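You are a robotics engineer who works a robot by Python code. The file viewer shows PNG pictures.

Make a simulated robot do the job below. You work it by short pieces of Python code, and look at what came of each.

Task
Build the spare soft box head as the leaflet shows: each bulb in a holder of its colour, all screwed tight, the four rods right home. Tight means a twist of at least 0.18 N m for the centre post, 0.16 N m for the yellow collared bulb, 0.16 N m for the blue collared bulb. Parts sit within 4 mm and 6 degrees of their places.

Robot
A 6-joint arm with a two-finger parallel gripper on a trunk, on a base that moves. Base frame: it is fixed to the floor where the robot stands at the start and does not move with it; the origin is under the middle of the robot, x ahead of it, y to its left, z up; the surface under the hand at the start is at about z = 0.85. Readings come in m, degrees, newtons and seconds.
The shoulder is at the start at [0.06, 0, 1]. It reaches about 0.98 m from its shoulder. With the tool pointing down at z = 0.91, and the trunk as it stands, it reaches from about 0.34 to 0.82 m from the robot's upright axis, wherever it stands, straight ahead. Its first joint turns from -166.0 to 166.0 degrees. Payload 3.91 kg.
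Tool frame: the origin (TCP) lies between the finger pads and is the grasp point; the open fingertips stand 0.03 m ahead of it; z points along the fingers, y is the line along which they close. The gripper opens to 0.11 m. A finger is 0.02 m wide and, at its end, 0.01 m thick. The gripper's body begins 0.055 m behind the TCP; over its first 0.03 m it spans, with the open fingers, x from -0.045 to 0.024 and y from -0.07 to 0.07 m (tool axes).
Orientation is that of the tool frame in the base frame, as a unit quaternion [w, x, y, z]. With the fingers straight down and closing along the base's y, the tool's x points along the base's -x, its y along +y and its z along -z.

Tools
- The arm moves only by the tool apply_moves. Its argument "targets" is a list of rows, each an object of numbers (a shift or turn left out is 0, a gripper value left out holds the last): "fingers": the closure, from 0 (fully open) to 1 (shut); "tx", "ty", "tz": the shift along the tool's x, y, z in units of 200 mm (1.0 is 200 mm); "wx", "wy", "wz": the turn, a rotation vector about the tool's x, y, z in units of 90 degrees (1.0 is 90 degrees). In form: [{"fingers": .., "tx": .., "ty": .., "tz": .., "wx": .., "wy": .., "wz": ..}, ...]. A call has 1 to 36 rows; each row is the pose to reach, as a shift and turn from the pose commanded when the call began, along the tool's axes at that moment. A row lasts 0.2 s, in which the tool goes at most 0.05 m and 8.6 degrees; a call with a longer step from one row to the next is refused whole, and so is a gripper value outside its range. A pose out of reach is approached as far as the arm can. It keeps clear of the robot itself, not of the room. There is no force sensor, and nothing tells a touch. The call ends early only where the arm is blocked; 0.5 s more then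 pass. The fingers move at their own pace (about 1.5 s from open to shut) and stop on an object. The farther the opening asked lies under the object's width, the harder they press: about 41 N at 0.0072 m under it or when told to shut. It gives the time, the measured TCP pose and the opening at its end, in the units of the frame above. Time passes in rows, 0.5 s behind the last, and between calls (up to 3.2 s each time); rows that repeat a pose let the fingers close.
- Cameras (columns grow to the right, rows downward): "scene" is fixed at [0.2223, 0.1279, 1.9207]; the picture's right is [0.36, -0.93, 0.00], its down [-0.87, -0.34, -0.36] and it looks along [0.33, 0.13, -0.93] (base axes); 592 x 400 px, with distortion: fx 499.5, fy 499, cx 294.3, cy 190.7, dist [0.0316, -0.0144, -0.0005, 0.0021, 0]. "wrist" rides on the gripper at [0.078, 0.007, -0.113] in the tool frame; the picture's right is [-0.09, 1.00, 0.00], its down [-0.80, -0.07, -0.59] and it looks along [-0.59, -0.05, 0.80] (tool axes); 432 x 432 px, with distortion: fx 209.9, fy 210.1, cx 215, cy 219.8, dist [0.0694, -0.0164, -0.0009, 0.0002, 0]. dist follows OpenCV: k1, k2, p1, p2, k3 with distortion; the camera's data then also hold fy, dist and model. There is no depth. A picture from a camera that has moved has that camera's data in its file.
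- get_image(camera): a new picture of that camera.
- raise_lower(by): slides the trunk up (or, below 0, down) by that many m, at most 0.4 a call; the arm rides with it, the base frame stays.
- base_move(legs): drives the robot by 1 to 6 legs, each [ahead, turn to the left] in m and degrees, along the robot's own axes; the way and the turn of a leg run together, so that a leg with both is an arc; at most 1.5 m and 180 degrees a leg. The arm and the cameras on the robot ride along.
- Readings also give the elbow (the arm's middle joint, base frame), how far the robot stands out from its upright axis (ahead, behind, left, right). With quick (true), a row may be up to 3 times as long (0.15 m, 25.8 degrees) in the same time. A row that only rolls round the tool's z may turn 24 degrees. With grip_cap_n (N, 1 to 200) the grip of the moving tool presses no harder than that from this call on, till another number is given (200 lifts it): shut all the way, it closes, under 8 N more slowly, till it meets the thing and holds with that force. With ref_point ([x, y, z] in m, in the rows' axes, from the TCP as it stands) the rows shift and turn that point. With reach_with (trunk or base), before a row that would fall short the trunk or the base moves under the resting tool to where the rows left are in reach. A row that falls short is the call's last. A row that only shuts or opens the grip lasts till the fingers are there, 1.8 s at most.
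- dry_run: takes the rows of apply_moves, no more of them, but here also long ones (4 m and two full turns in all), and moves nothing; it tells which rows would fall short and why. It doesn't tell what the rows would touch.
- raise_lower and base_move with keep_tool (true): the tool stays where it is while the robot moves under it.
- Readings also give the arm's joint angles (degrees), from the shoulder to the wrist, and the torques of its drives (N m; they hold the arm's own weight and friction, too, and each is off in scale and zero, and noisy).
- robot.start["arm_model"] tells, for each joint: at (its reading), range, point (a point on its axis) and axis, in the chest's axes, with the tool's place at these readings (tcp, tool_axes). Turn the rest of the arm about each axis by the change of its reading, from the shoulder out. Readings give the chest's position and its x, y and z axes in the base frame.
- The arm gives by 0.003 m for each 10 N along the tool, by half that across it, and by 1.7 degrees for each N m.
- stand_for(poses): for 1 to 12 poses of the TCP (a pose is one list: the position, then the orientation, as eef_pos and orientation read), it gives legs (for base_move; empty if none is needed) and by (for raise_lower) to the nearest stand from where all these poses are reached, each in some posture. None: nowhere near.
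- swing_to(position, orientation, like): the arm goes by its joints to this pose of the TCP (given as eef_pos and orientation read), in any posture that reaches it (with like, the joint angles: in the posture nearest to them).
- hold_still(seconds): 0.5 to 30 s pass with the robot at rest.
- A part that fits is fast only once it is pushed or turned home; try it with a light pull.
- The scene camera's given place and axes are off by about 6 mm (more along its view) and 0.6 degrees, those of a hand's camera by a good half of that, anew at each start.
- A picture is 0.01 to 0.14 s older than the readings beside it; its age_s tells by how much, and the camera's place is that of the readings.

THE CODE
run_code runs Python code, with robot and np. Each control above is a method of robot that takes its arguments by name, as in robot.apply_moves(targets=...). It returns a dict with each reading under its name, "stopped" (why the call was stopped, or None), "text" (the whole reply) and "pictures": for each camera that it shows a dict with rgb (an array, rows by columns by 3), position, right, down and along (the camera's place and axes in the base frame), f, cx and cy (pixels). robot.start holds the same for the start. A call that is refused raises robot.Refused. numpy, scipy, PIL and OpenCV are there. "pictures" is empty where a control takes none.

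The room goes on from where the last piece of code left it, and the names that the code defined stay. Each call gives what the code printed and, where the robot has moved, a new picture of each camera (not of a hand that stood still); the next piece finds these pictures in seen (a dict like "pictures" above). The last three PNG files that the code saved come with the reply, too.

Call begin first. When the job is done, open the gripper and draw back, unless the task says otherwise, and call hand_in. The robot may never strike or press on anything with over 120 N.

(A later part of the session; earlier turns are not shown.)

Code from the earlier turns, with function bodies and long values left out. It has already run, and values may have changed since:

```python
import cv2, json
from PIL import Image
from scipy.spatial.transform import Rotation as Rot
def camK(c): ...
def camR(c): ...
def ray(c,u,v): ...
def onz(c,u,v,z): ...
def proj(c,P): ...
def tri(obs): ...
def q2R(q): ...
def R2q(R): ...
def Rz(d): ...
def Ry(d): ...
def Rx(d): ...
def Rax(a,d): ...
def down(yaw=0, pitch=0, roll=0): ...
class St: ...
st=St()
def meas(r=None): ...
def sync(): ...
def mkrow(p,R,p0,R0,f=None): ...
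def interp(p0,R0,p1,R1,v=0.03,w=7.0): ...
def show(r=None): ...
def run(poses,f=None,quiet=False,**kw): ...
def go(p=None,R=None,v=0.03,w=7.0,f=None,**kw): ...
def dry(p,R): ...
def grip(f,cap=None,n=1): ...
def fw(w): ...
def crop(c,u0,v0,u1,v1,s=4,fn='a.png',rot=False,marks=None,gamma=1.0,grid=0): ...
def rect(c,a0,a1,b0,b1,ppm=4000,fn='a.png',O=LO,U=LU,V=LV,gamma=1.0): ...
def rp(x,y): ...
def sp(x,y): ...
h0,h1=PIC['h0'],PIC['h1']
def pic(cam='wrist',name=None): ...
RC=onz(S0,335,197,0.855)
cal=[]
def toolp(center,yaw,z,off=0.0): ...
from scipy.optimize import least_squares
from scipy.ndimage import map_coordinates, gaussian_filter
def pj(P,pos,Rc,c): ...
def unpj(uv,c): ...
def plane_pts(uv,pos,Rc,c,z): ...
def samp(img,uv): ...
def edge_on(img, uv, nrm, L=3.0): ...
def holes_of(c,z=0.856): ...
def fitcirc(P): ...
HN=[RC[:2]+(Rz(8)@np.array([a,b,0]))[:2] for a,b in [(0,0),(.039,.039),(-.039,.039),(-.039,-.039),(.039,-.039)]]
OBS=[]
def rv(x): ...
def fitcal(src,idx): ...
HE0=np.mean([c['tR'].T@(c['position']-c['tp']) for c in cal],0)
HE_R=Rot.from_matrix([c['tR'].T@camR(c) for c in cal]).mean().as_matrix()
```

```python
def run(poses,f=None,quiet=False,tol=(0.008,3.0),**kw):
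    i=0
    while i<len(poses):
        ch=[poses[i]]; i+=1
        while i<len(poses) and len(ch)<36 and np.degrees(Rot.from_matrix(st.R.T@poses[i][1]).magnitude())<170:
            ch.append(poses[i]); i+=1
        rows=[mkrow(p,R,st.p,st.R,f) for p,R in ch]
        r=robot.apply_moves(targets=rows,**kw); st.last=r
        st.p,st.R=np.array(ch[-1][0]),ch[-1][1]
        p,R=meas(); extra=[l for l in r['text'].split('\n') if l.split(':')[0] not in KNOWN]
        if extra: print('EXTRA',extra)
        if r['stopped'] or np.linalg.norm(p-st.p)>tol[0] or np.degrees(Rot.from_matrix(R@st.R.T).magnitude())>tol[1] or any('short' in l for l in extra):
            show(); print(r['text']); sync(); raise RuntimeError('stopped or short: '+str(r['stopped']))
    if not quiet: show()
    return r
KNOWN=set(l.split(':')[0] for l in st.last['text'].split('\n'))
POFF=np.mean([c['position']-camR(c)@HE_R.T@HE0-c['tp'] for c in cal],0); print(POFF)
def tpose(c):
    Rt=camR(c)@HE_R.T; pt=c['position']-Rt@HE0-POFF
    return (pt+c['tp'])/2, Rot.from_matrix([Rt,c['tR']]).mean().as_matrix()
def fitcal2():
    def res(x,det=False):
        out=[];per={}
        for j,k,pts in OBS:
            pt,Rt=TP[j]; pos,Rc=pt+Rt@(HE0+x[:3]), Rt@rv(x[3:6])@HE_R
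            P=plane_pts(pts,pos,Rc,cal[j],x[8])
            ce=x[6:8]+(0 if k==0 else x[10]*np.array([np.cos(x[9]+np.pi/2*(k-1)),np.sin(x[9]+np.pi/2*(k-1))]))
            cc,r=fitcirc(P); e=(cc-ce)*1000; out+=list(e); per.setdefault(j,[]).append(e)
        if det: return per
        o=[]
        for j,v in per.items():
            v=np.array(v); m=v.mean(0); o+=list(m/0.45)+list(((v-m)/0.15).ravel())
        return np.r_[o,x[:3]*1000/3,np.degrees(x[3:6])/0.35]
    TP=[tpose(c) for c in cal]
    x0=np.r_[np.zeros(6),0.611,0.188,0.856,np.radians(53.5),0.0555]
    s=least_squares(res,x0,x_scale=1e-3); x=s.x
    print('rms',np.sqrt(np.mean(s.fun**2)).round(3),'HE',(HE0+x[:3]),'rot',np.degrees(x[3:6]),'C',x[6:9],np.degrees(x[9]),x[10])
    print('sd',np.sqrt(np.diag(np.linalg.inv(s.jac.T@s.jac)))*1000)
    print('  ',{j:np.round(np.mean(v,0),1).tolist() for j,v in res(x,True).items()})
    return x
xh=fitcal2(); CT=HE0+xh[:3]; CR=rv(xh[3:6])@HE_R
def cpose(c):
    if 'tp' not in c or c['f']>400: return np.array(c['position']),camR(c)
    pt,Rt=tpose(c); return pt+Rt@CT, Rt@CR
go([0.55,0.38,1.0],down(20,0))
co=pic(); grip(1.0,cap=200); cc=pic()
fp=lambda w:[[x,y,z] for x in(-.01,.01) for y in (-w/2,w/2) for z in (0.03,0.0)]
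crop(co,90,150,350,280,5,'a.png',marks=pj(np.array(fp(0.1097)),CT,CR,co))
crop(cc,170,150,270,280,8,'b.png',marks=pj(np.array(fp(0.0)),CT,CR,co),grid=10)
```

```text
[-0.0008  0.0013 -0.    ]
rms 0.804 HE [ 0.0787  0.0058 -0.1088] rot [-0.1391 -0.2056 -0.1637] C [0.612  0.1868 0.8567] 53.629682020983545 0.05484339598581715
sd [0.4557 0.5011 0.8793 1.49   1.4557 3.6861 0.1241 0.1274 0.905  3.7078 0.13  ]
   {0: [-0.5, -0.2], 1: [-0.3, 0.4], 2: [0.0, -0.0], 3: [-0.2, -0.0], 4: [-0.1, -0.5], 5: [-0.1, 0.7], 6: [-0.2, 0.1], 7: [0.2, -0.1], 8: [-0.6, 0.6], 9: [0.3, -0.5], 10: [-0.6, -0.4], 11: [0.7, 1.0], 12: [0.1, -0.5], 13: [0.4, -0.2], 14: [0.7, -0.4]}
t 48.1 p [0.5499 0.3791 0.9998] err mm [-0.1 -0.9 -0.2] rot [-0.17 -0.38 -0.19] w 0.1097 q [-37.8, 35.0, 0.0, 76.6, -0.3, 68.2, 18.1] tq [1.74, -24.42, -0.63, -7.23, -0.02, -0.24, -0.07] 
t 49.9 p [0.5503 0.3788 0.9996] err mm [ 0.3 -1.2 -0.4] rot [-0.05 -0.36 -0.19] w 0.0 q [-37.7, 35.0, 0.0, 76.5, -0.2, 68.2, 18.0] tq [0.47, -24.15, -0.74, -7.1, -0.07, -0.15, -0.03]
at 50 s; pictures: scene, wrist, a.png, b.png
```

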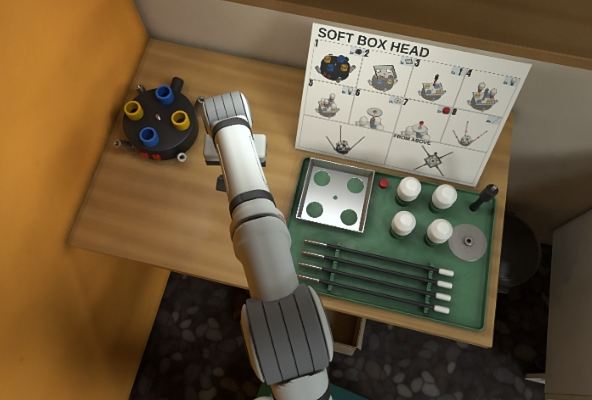

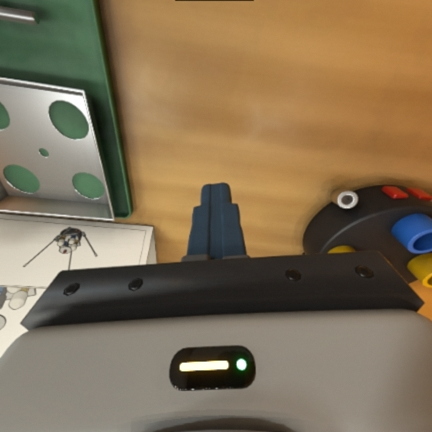

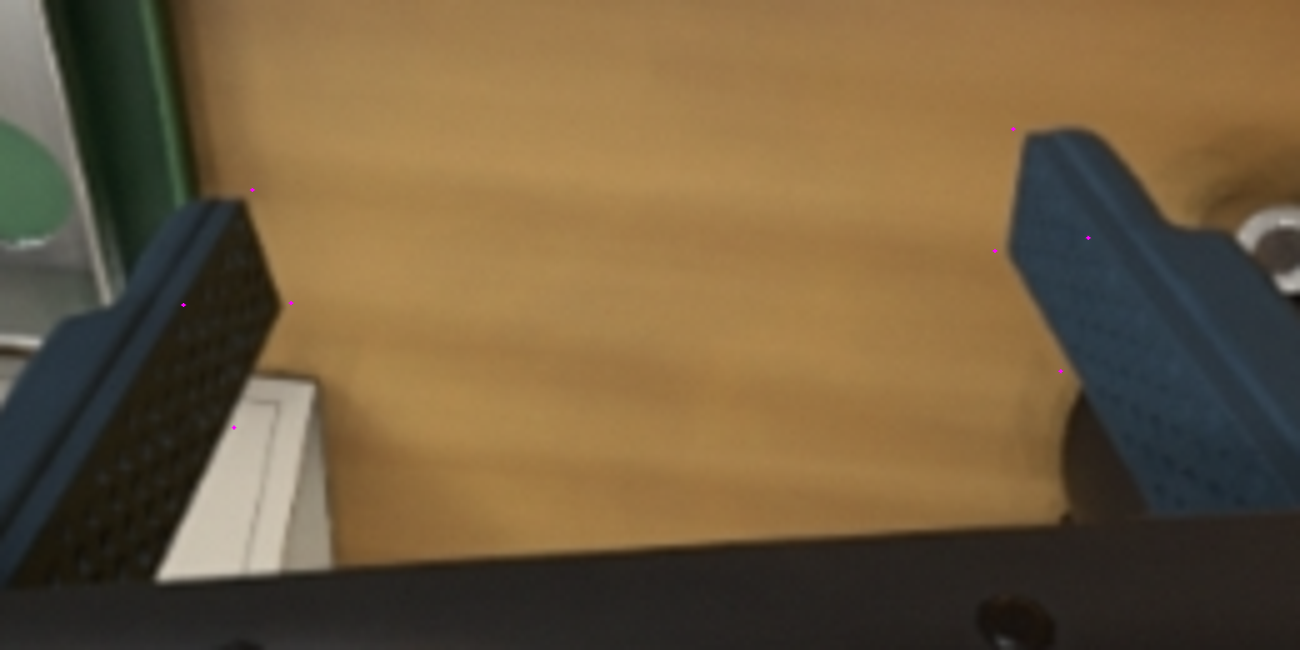

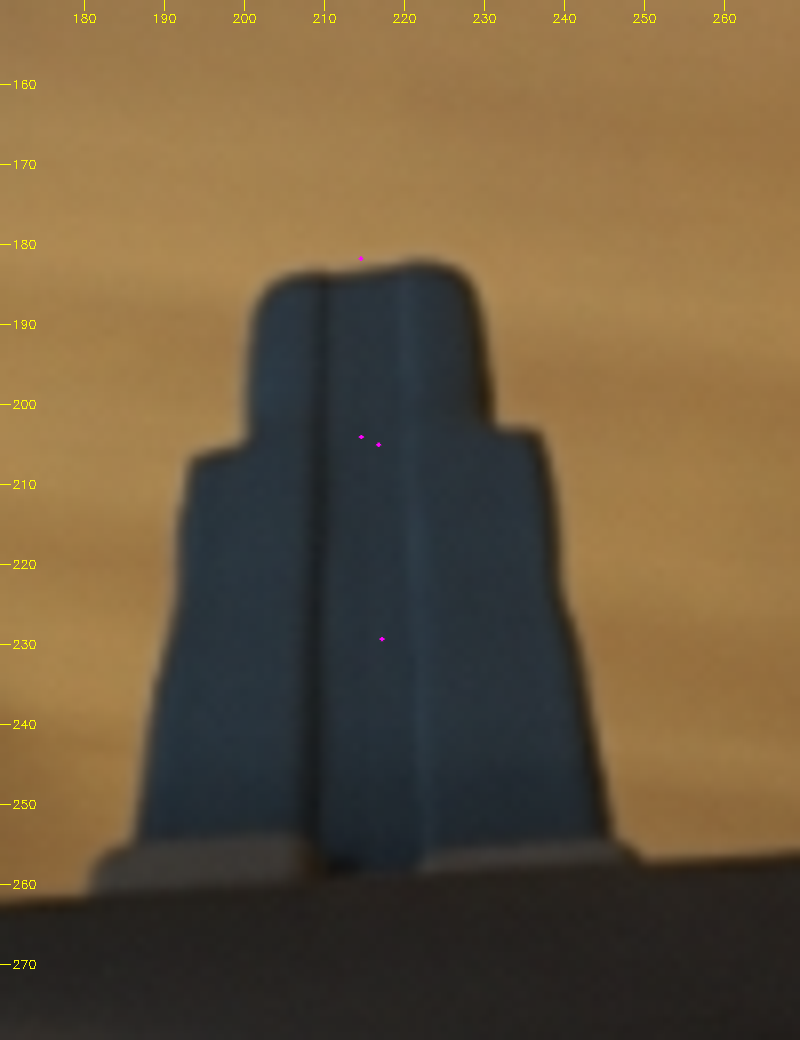

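```python
grip(0.0)
HV=[]
for p,yaw,pit in [([0.585,0.545,1.01],50,18),([0.60,0.53,1.02],90,12),([0.56,0.575,1.02],15,15)]:
    r=dry(p,down(yaw,pit))
    if 'every row' in r['text']:
        go(p,down(yaw,pit)); HV.append(pic())
for i,c in enumerate(HV): crop(c,60,30,360,270,4,'abc'[i]+'.png',rot=True)
```

```text
t 51.7 p [0.5504 0.3788 0.9997] err mm [ 0.4 -1.2 -0.3] rot [-0.07 -0.25 -0.19] w 0.11 q [-37.7, 35.1, 0.0, 76.4, -0.2, 68.4, 18.0] tq [0.21, -24.77, -0.84, -7.08, -0.05, -0.15, -0.03] 
every row is in reach
t 53.4 p [0.583  0.544  1.0121] err mm [-2.  -1.   2.1] rot [ 0.08 -0.1  -0.3 ] w 0.11 q [-45.8, 47.9, 0.0, 53.0, 1.4, 61.0, -4.4] tq [0.59, -28.2, -0.51, -7.73, 0.1, -0.54, -0.06] 
every row is in reach
t 55.1 p [0.5999 0.529  1.0215] err mm [-0.1 -1.   1.5] rot [ 0.42 -0.06 -0.17] w 0.11 q [-42.0, 56.8, 0.0, 33.8, 9.2, 81.2, -48.6] tq [0.54, -30.08, -0.67, -7.24, 0.19, -0.45, -0.01] 
every row is in reach
t 57.7 p [0.5605 0.5747 1.0217] err mm [ 0.5 -0.3  1.7] rot [ 0.04 -0.18 -0.16] w 0.11 q [-51.4, 54.1, 0.0, 39.5, -9.2, 74.3, 38.2] tq [1.13, -29.74, -0.49, -7.43, -0.16, -0.41, -0.04]
at 58 s; pictures: scene, wrist, a.png, b.png, c.png
```

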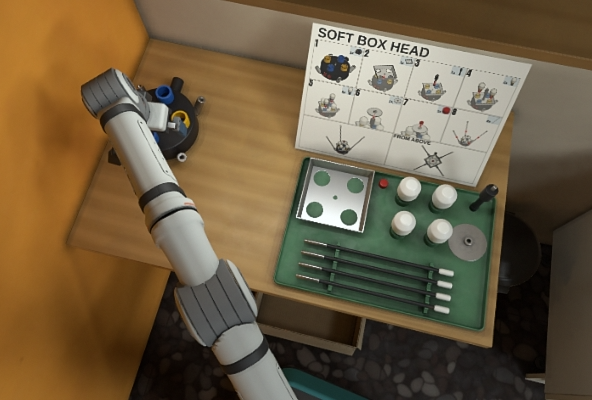

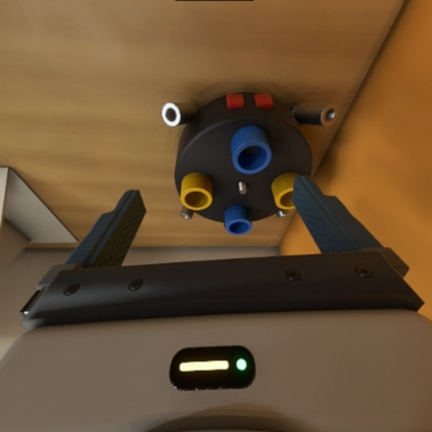

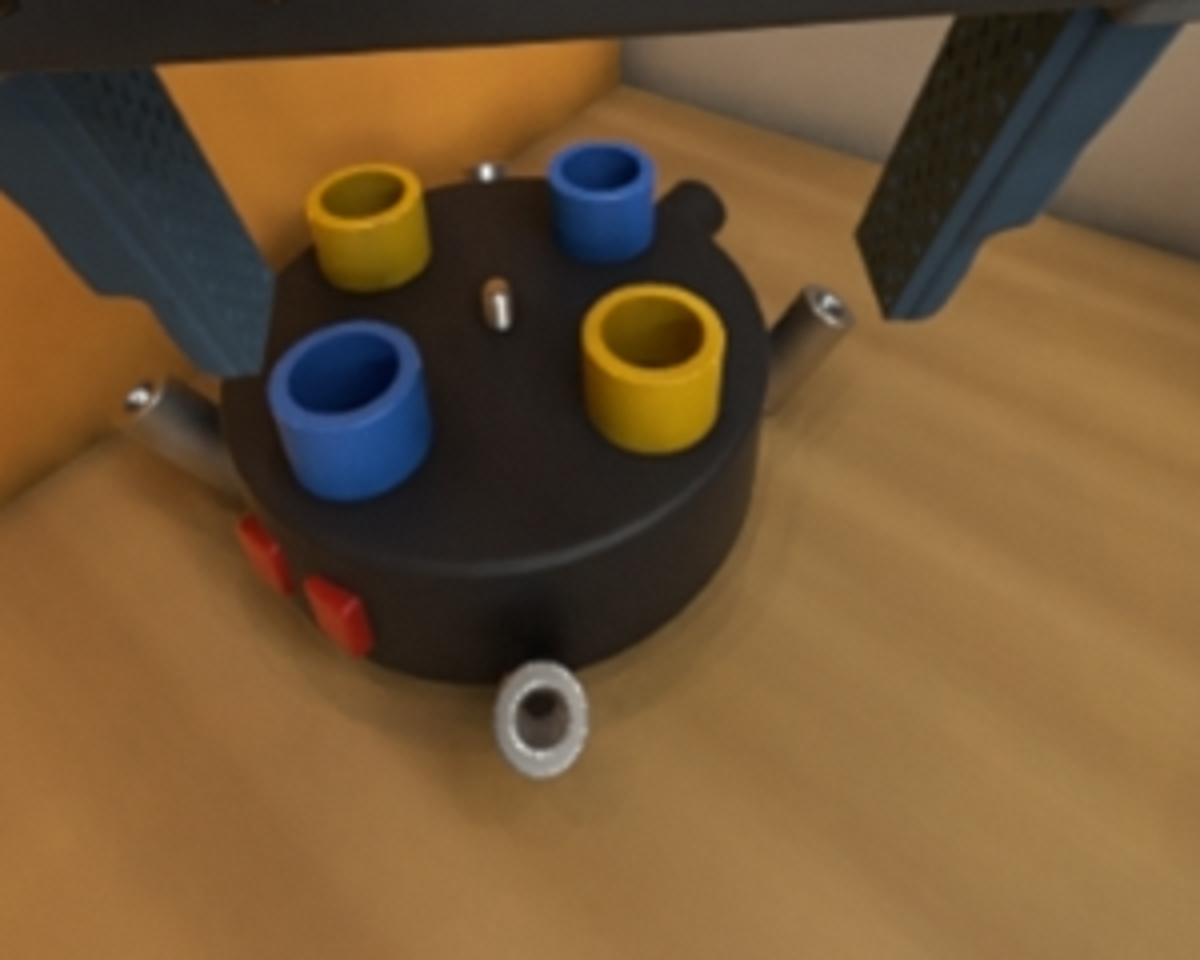

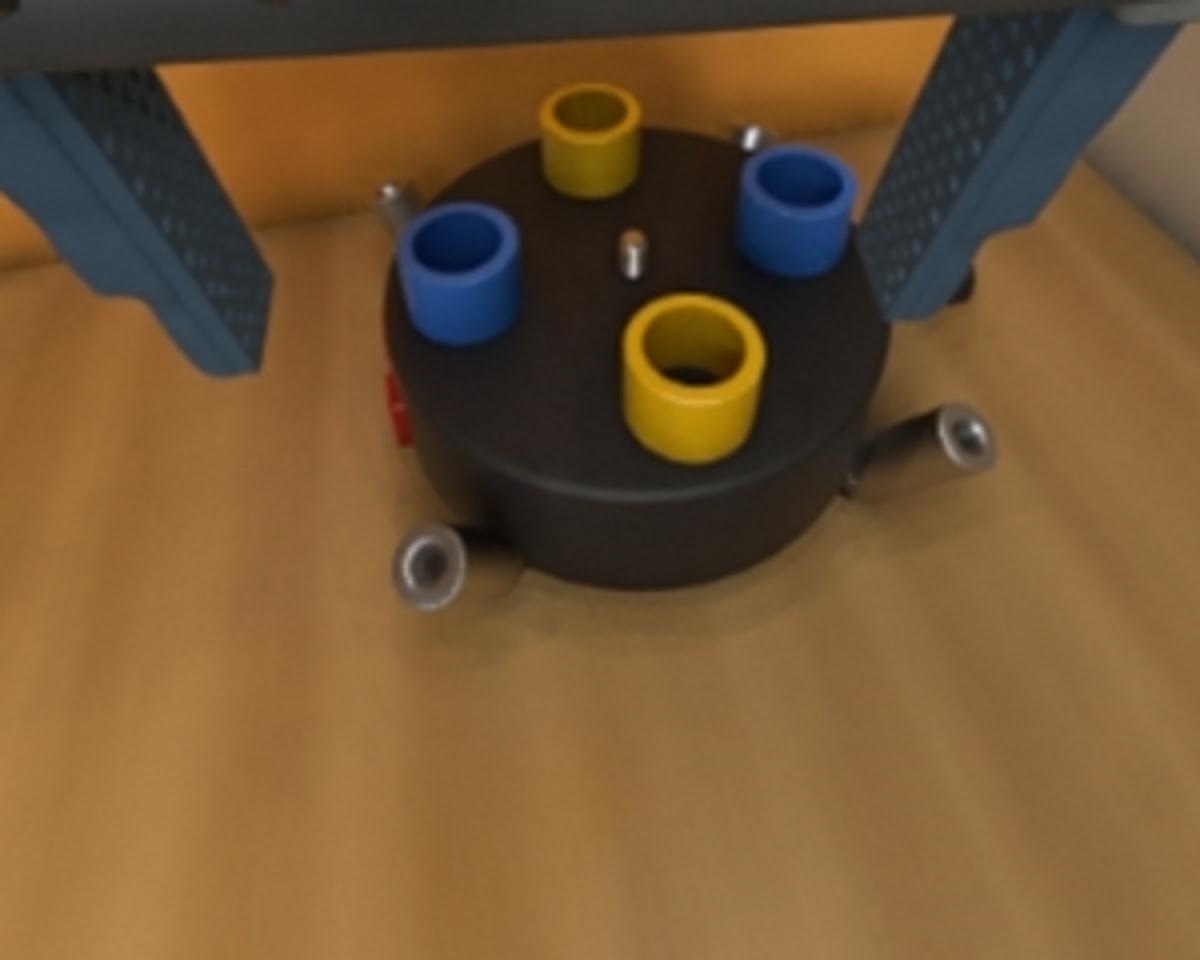

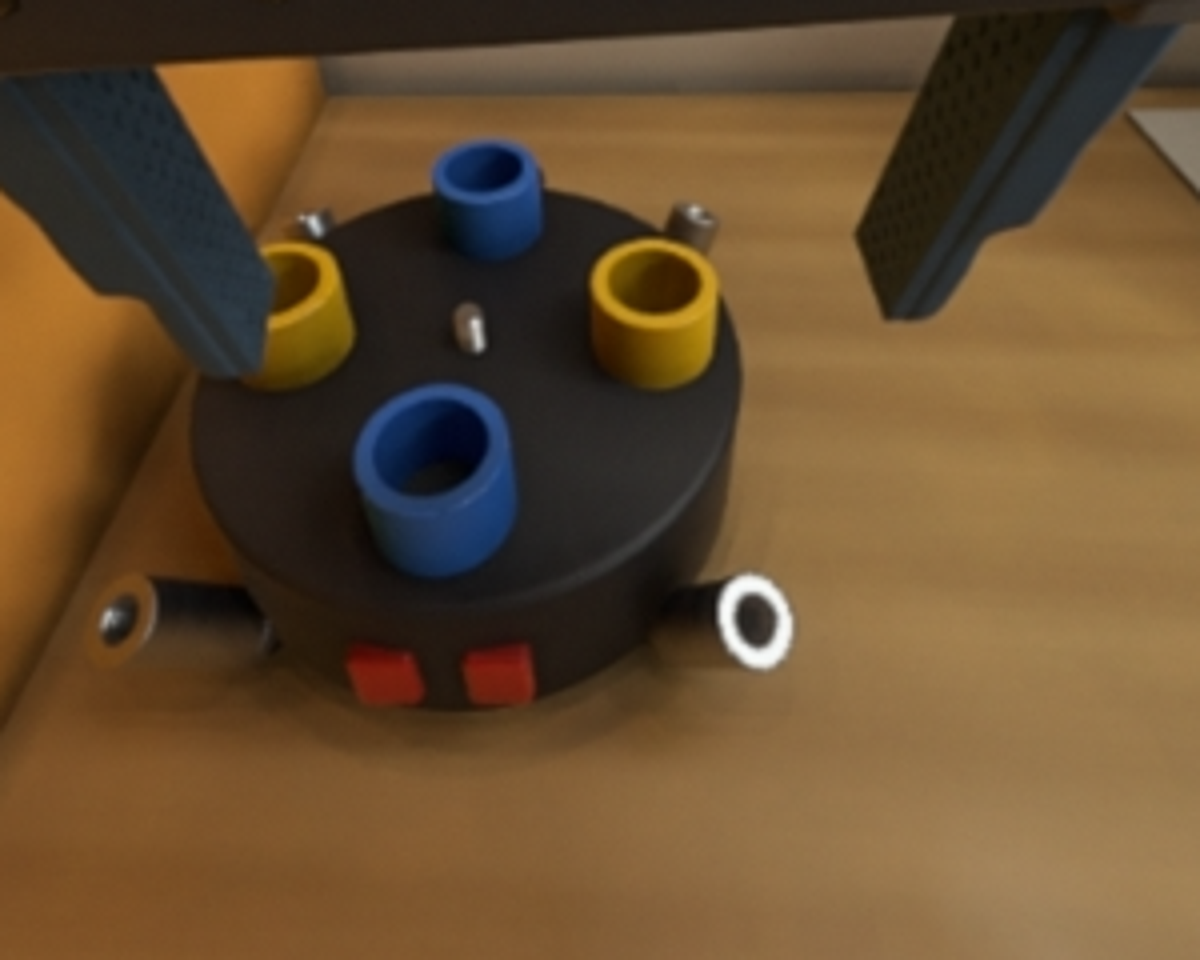

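```python
def gmask(c,w=None):
    w=(c.get('w',0.11) if w is None else w)+0.0035
    m=np.zeros((432,432),np.uint8)
    cv2.fillPoly(m,[np.array([[0,300],[50,262],[395,244],[431,290],[431,431],[0,431]])],1)
    for s in(-1,1):
        for z0,z1,t in[(0.031,0.0,0.011),(0.005,-0.05,0.02)]:
            P=np.array([[x,s*(w/2+y),z] for x in(-.011,.011) for y in(0,t) for z in(z0,z1)])
            cv2.fillConvexPoly(m,cv2.convexHull(np.round(pj(P,CT,CR,c)).astype(np.int32)),1)
    m=cv2.dilate(m,np.ones((5,5),np.uint8)); m[:4]=1;m[:,:4]=1;m[:,-4:]=1
    return m
_pic=pic
def pic(cam='wrist',name=None):
    c=_pic(cam,name); c['w']=st.last['grip_width']; return c
def basis(n):
    n=np.array(n,float);n/=np.linalg.norm(n); a=np.cross(n,[0,0,1.] if abs(n[2])<0.95 else [0,1.,0]); a/=np.linalg.norm(a); return a,np.cross(n,a),n
def arc(C,n,r,pos,part='all',N=24,span=75):
    a,b,n=basis(n); v=pos-C; v=v-n*(v@n); t0=np.arctan2(v@b,v@a)
    if part=='all': t=np.linspace(0,2*np.pi,N,endpoint=False)
    else: t=t0+(0 if part=='near' else np.pi)+np.radians(np.linspace(-span,span,N//2))
    P=C+r*(np.outer(np.cos(t),a)+np.outer(np.sin(t),b)); T=-np.outer(np.sin(t),a)+np.outer(np.cos(t),b)
    return P,T
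def sides(A,B,r,pos,N=5):
    n=(B-A)/np.linalg.norm(B-A); v=pos-A; v=v-n*(v@n); d=np.linalg.norm(v); v/=d; u=np.cross(n,v); cs=r/d; sn=np.sqrt(1-cs*cs)
    t=np.linspace(0,1,N)[:,None]
    return np.vstack([A+(B-A)*t+r*(cs*v+s*sn*u) for s in(-1,1)]),np.tile(n,(2*N,1))
def seg(A,B,N=10):
    A=np.array(A);B=np.array(B); t=np.linspace(0,1,N)[:,None]; return A+(B-A)*t,np.tile((B-A)/np.linalg.norm(B-A),(N,1))
def mfit(model,par,free,views,Ls=(5,3,2,1.5),sig=(0.0005,0.1),thr=14,fn=None,verbose=True,box=None,sc=3,toolframe=False):
    par=dict(par); nv=len(views); nf=len(free)
    base=[(CT,CR) if toolframe else cpose(c) for c in views]
    sg=[(sig if c['f']<400 else (0.006,0.6)) for c in views]
    masks=[(gmask(c) if c['f']<400 else np.zeros((400,592),np.uint8)) for c in views]
    for j,c in enumerate(views):
        if 'mask' in c: masks[j]=masks[j]|c['mask']
    scl=np.array([0.3 if k.startswith('a') else 0.001 for k in free])
    x=np.r_[np.zeros(nf),np.zeros(6*nv)]; p0=np.array([par[k] for k in free])
    def unpack(x):
        p=dict(par); p.update(zip(free,p0+x[:nf]*scl)); cams=[]
        for j in range(nv):
            d=x[nf+6*j:nf+6*j+6]; cams.append((base[j][0]+d[:3]*sg[j][0], rv(np.radians(d[3:]*sg[j][1]))@base[j][1]))
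        return p,cams
    def pts(p,j):
        cs=model(p,base[j][0],j); return np.vstack([a for a,b in cs]),np.vstack([b for a,b in cs])
    for L in Ls:
        p,cams=unpack(x); tg=[]
        for j,c in enumerate(views):
            P,T=pts(p,j); uv=pj(P,*cams[j],c); t=pj(P+T*1e-4,*cams[j],c)-uv; t/=np.linalg.norm(t,axis=1)[:,None]+1e-12; n=np.c_[-t[:,1],t[:,0]]
            H,W=masks[j].shape; ok=(uv[:,0]>1)&(uv[:,0]<W-2)&(uv[:,1]>1)&(uv[:,1]<H-2)&(((P-cams[j][0])@cams[j][1][:,2])>0.02)
            ok[ok]=masks[j][np.round(uv[ok,1]).astype(int),np.round(uv[ok,0]).astype(int)]==0
            img=255*(c['rgb']/255.)**0.7
            e,s,o=edge_on(img,uv,n,L); ok&=(s>thr)&(np.abs(o)<L)
            tg.append((ok,e,n))
        def res(x):
            p,cams=unpack(x); out=[]
            for j,c in enumerate(views):
                ok,e,n=tg[j]; P,T=pts(p,j); r=((pj(P[ok],*cams[j],c)-e[ok])*n[ok]).sum(1)/0.5
                out.append(np.sign(r)*np.sqrt(np.log1p(r*r))*0.7)
            return np.concatenate(out+[x[nf:],x[:nf]*0.01])
        s=least_squares(res,x,diff_step=None,max_nfev=25); x=s.x
    p,cams=unpack(x); sd=np.sqrt(np.diag(np.linalg.pinv(s.jac.T@s.jac)))[:nf]*scl
    if verbose: print({k:(round(p[k],2) if k.startswith('a') else round(p[k],4),round(sd[i],2) if k.startswith('a') else round(sd[i]*1000,2)) for i,k in enumerate(free)},'n',[int(t[0].sum()) for t in tg],'rms',np.sqrt(np.mean(s.fun**2)).round(2))
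    if fn:
        ims=[]
        for j,c in enumerate(views):
            uv=pj(pts(p,j)[0],*cams[j],c); ok=tg[j][0]
            bw,bh=box or (260,220); m=np.median(uv[ok],0) if ok.any() else np.array([216,150]); H,W=c['rgb'].shape[:2]
            u0=int(np.clip(m[0]-bw/2,0,W-bw)); v0=int(np.clip(m[1]-bh/2,0,H-bh))
            ims.append(crop(c,u0,v0,u0+bw,v0+bh,sc,None,rot=c['f']<400,marks=uv[ok],gamma=0.8))
        ims=ims[:6]
        if len(ims)>2:
            k=2 if len(ims)==4 else 3
            while len(ims)%k: ims.append(ims[0]*0)
            Image.fromarray(np.vstack([np.hstack(ims[i:i+k]) for i in range(0,len(ims),k)])).save(fn)
        else: Image.fromarray(np.hstack(ims)).save(fn)
    mfit.cams=cams
    return p
Z=np.array([0,0,1.])
def dirv(a): return np.array([np.cos(np.radians(a)),np.sin(np.radians(a)),0])
def holder(p,k): return np.array([p['x'],p['y'],p['zt']])+p['Rh']*dirv(p['a']+90*k)
def socket(p,k):
    e=dirv(p['a']+45+90*k); t=np.radians(p['at'])
    return np.array([p['x'],p['y'],p['zs']])+p['Rs']*e, e*np.sin(t)+Z*np.cos(t)
def head_model(p,pos,j):
    cs=[]; C=np.array([p['x'],p['y'],0])
    for k in range(4):
        H=holder(p,k); Bt=H-Z*(p['zt']-p['zd'])
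        cs+=[arc(H,Z,p['ro'],pos,'far'),arc(H,Z,p['ri'],pos,'all'),arc(Bt,Z,p['ro'],pos,'near'),sides(Bt+Z*.003,H-Z*.003,p['ro'],pos,4)]
    cs+=[arc(C+Z*p['zb'],Z,p['Rb'],pos,'near',40,55),arc(C+Z*p['zd'],Z,p['Rb'],pos,'far',60,100)]
    return cs
hp=dict(x=0.623,y=0.625,a=8.,Rh=0.055,ro=0.0165,ri=0.0125,zt=0.938,zd=0.913,zb=0.85,Rb=0.085,Rs=0.108,zs=0.899,at=30.,so=0.009,si=0.005)
hp=mfit(head_model,hp,['x','y','a','zt','zd'],HV+[h0,h1],Ls=(6,4))
hp=mfit(head_model,hp,['x','y','a','Rh','ro','ri','zt','zd','zb','Rb'],HV+[h0,h1],Ls=(4,3,2,1.5),fn='a.png',sc=2.5,box=(220,200))
```

```text
{'x': (np.float64(0.6231), np.float64(0.33)), 'y': (np.float64(0.6203), np.float64(0.33)), 'a': (np.float64(8.76), np.float64(0.1)), 'zt': (np.float64(0.9389), np.float64(0.37)), 'zd': (np.float64(0.9113), np.float64(0.42))} n [247, 245, 223, 156, 191] rms 0.88
{'x': (np.float64(0.6231), np.float64(0.55)), 'y': (np.float64(0.6212), np.float64(0.69)), 'a': (np.float64(8.78), np.float64(0.07)), 'Rh': (np.float64(0.0548), np.float64(0.23)), 'ro': (np.float64(0.0179), np.float64(0.09)), 'ri': (np.float64(0.0133), np.float64(0.08)), 'zt': (np.float64(0.9385), np.float64(0.79)), 'zd': (np.float64(0.9126), np.float64(0.91)), 'zb': (np.float64(0.8583), np.float64(1.29)), 'Rb': (np.float64(0.0799), np.float64(0.38))} n [252, 248, 232, 155, 201] rms 0.37
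at 58 s; pictures: a.png
```

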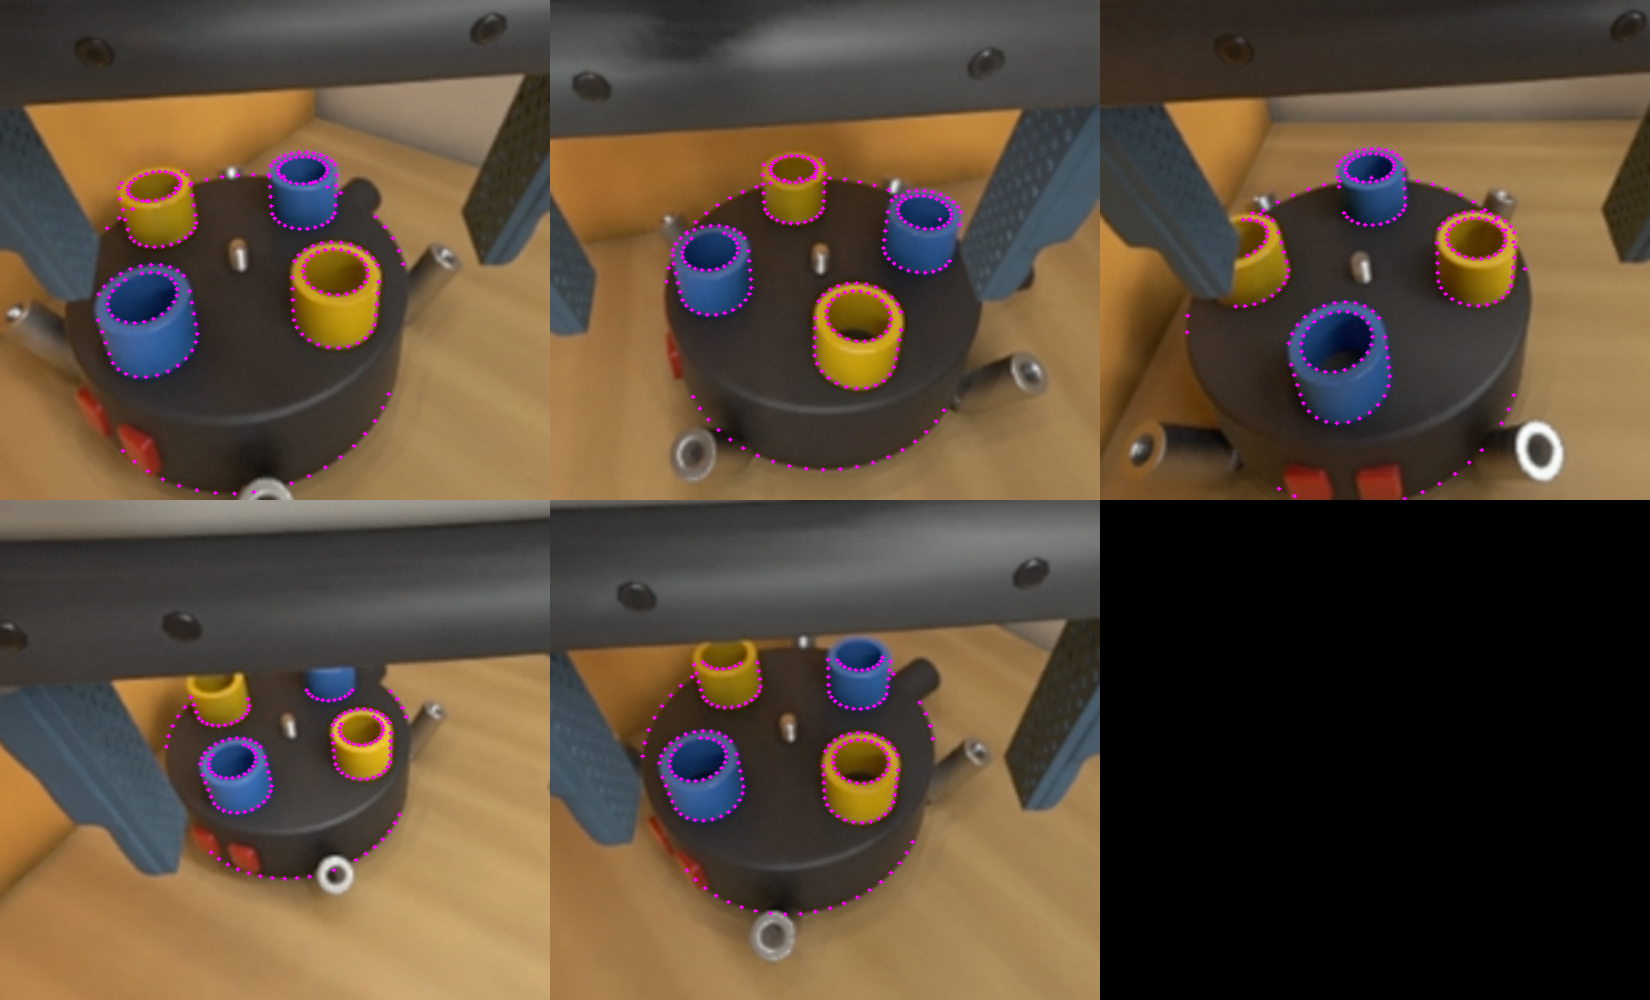

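```python
def mpr(d): return {k:round(float(v),4) for k,v in d.items()}
H=holder(hp,3); Rg=down(hp['a'],18)
G=H.copy(); G[2]=0.9275; Pg=G-Rg[:,2]*0.0205
print(Pg); dry(Pg,Rg)
go(Pg+Z*0.06,Rg,f=fw(0.06))
c=pic(); hq=mfit(head_model,hp,['x','y','a'],[c],fn='a.png')
```

```text
[0.6252 0.566  0.947 ]
every row is in reach
t 59.3 p [0.6238 0.5636 1.0072] err mm [-1.4 -2.4  0.2] rot [ 0.14 -0.21 -0.06] w 0.0603 q [-47.9, 68.5, 0.0, 12.9, -11.3, 84.3, 39.0] tq [0.66, -32.24, -0.42, -6.97, -0.25, -0.47, -0.04] 
{'x': (np.float64(0.6233), np.float64(0.57)), 'y': (np.float64(0.6221), np.float64(0.58)), 'a': (np.float64(8.83), np.float64(0.13))} n [212] rms 0.43
at 59 s; pictures: scene, wrist, a.png
```

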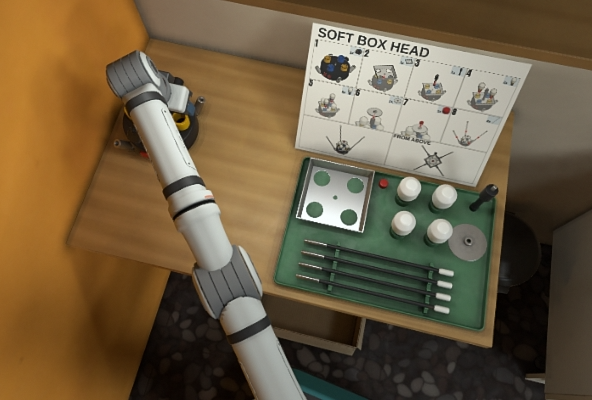

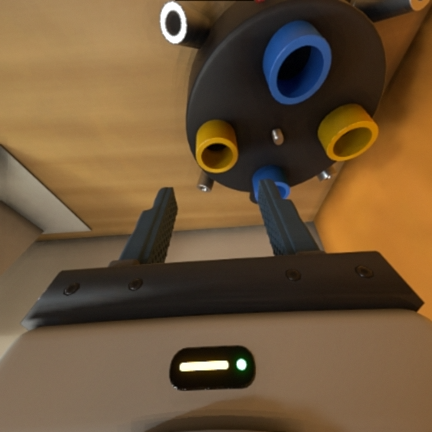

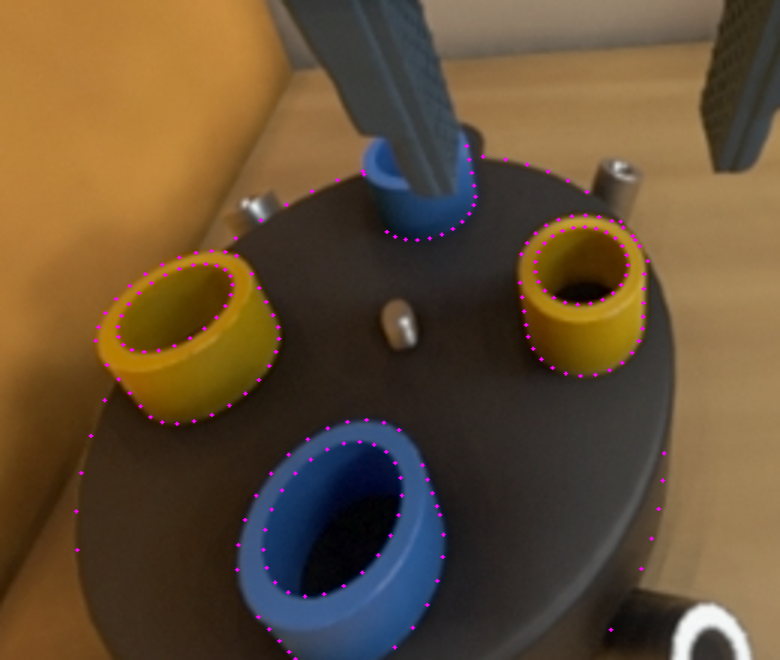

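```python
LOG=[(c['cp'],c['cR'],*tpose(c)) for c in HV+[co,c]]
def recal(n=8,quiet=False):
    global LOG
    L=LOG[-n:]
    dR=Rot.from_matrix([m@b.T for a,b,q,m in L]).mean().as_matrix()
    dt=np.mean([q-dR@a for a,b,q,m in L],0)
    new=dR@st.p+dt
    if not quiet: print('recal',len(L),np.round((new-st.p)*1000,1),np.round(np.degrees(Rot.from_matrix(dR).as_rotvec()),2))
    st.p=new; st.R=dR@st.R; LOG=[(dR@a+dt,dR@b,q,m) for a,b,q,m in LOG]
def logp(c=None):
    LOG.append((st.p.copy(),st.R.copy(),*(tpose(c) if c is not None else meas())))
def sync():
    global LOG
    st.p,st.R=meas(); LOG=[]
recal()
go(Pg+Z*0.02,Rg,v=0.02); go(Pg,Rg,v=0.008)
c1=pic()
grip(1.0,cap=200,n=2)
go(Pg+Z*0.005,Rg,v=0.002)
go(Pg+Z*0.012,Rg,v=0.003)
c=pic(); crop(c,100,0,432,280,3,'a.png',rot=True); crop(c1,100,0,432,280,3,'b.png',rot=True)
```

```text
recal 5 [-0.5 -1.1  1.5] [ 0.12 -0.15 -0.17]
t 60.3 p [0.6254 0.5665 0.9661] err mm [ 0.2  0.5 -0.9] rot [ 0.14 -0.1  -0.06] w 0.0603 q [-47.9, 64.6, 0.0, 27.7, -11.7, 73.8, 41.2] tq [0.27, -31.89, -0.81, -7.42, -0.24, -0.51, -0.02] 
t 61.4 p [0.6247 0.5654 0.9455] err mm [-0.5 -0.6 -1.5] rot [ 0.14 -0.1  -0.06] w 0.0603 q [-47.9, 64.5, 0.0, 30.8, -11.9, 70.7, 41.9] tq [0.42, -31.63, -0.59, -7.4, -0.25, -0.49, -0.07] 
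t 62.5 p [0.6258 0.5662 0.9466] err mm [ 0.6  0.2 -0.4] rot [ 0.14 -0.1  -0.06] w 0.0358 q [-47.9, 64.8, 0.0, 30.4, -11.9, 70.9, 41.8] tq [0.07, -31.53, -0.62, -7.55, -0.37, -0.62, 0.0] 
t 63.2 p [0.6255 0.5657 0.9461] err mm [ 0.3 -0.3 -5.9] rot [0.08 0.12 0.17] w 0.0358 q [-47.9, 64.7, 0.0, 30.4, -11.8, 71.0, 41.4] tq [1.89, -38.48, -0.53, -10.8, -0.73, -0.93, 0.13] 
t 64.2 p [0.626  0.5644 0.9529] err mm [ 0.8 -1.6 -6.1] rot [-1.26  0.13 -0.15] w 0.0358 q [-48.1, 65.9, 0.0, 26.7, -12.6, 74.5, 41.3] tq [0.29, -46.02, -0.81, -13.52, -0.34, -1.72, 0.21]
at 64 s; pictures: scene, wrist, a.png, b.png
```

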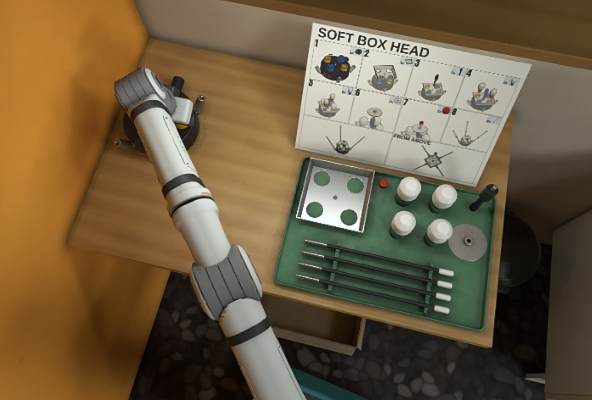

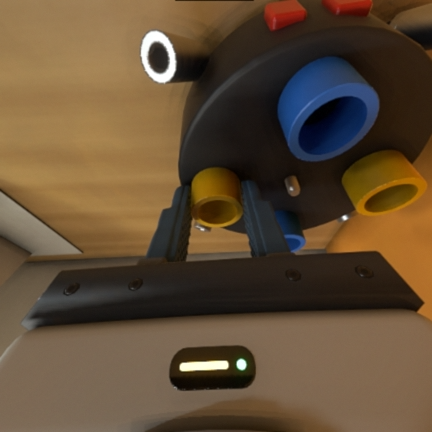

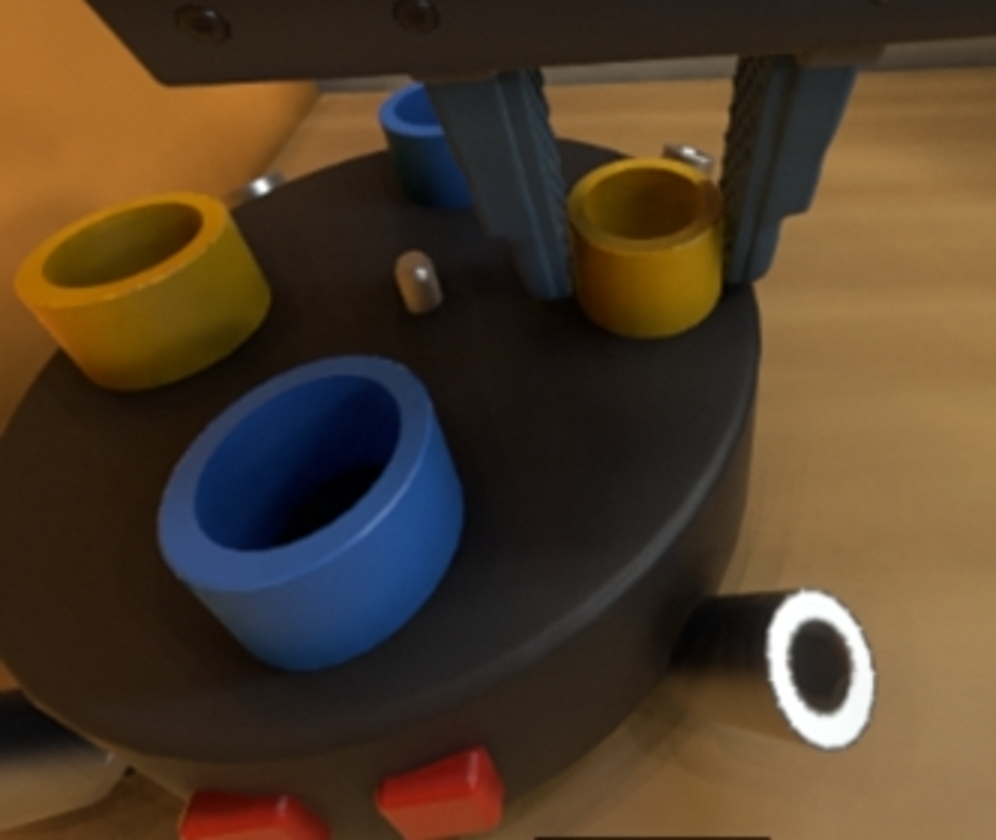

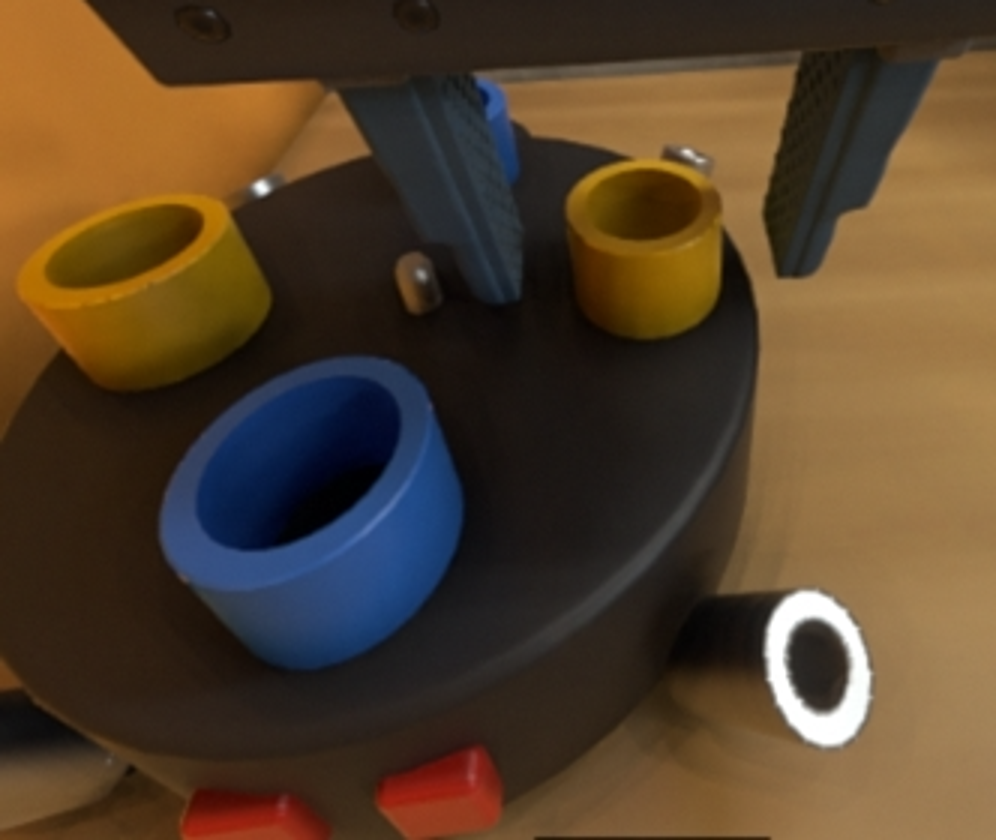

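```python
D=np.array([0.52-hp['x'],0.45-hp['y'],0])
go(Pg+Z*0.018,Rg,v=0.003,tol=(0.012,4))
go(Pg+Z*0.018+D,Rg,v=0.012,tol=(0.012,4))
go(Pg+Z*0.006+D,Rg,v=0.003,tol=(0.012,4))
go(Pg+D,Rg,v=0.0015,tol=(0.012,4))
c=pic()
```

```text
t 65.1 p [0.6256 0.5664 0.9685] err mm [0.4 0.4 3.5] rot [-0.02 -0.    0.15] w 0.034 q [-47.9, 65.4, 0.0, 25.6, -11.6, 75.1, 40.6] tq [-0.67, -33.23, -0.81, -6.1, 0.55, -1.4, 0.01] 
t 69.2 p [0.5246 0.3987 0.967 ] err mm [2.5 3.9 2. ] rot [ 1.02 -0.51  0.43] w 0.0001 q [-43.9, 28.6, 0.0, 94.6, -14.9, 41.7, 44.7] tq [2.89, -16.3, -0.9, -0.62, -0.26, 2.36, -0.02] 
t 70.2 p [0.5243 0.3986 0.9668] err mm [ 2.2  3.8 13.8] rot [ 1.33 -1.18  0.24] w 0.0001 q [-44.0, 28.6, 0.0, 94.9, -15.3, 41.0, 45.3] tq [2.52, -2.23, -0.82, 6.99, 0.39, 3.27, -0.01] 
clock: 70.2
eef_pos: [0.5243, 0.3986, 0.9668]
orientation: [0.167, -0.076, 0.983, 0.023]
grip_width: 0.0001
joint angles: [-44.0, 28.6, 0.0, 94.9, -15.3, 41.0, 45.3]
joint torques: [2.52, -2.23, -0.82, 6.99, 0.39, 3.27, -0.01]
elbow: [0.2228, 0.1563, 1.3314]
joints allow a turn about the tool's z of: [120.0, -210.0]
trunk travel left (down, up): [-0.425, 0.185]
robot x, y, heading: [0.0045, 0.0037, -0.0]
stands out: [0.549, 0.26, 0.454, 0.263]
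chest position: [-0.0008, -0.0011, 1.0]
chest axes: [[1.0, 0.0, 0.0011], [0.0, 1.0, 0.0003], [-0.0011, -0.0003, 1.0]]
Traceback (most recent call last):
  File "code21", line 5, in <module>
    go(Pg+Z*0.006+D,Rg,v=0.003,tol=(0.012,4))
    ~~^^^^^^^^^^^^^^^^^^^^^^^^^^^^^^^^^^^^^^^
  File "code3", line 51, in go
    return run(interp(st.p,st.R,p,R,v,w),f=f,**kw)
  File "code16", line 14, in run
    show(); print(r['text']); sync(); raise RuntimeError('stopped or short: '+str(r['stopped']))
                                      ^^^^^^^^^^^^^^^^^^^^^^^^^^^^^^^^^^^^^^^^^^^^^^^^^^^^^^^^^^
RuntimeError: stopped or short: None
at 70 s; pictures: scene, wrist
```

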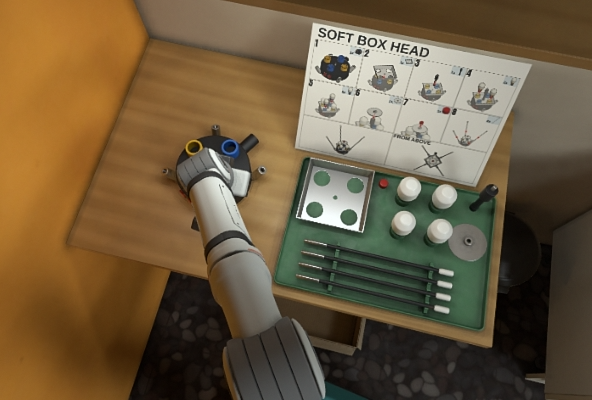

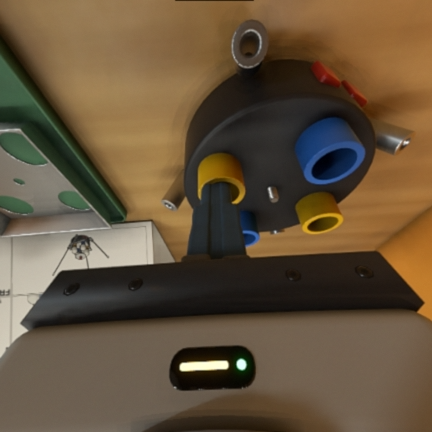

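```python
go(st.p+Z*0.006,v=0.003,tol=(0.02,5))
go(st.p+Z*0.03,v=0.005,tol=(0.02,5))
c=pic(); crop(c,100,0,432,280,3,'a.png',rot=True)
```

```text
t 70.8 p [0.5243 0.3984 0.9668] err mm [ 0.  -0.2 -6. ] rot [-0.27  0.32  0.08] w 0.0001 q [-43.9, 28.5, 0.0, 94.9, -15.2, 41.3, 45.1] tq [3.09, -9.4, -0.58, 3.3, 0.19, 3.04, -0.11] 
t 72.4 p [0.5232 0.3964 0.9883] err mm [ -1.1  -2.2 -14.5] rot [-1.16  1.31  0.07] w 0.0001 q [-43.9, 27.4, 0.0, 92.8, -14.0, 45.8, 43.5] tq [0.07, -21.09, -0.42, -7.16, -0.3, -0.36, 0.01]
at 72 s; pictures: scene, wrist, a.png
```

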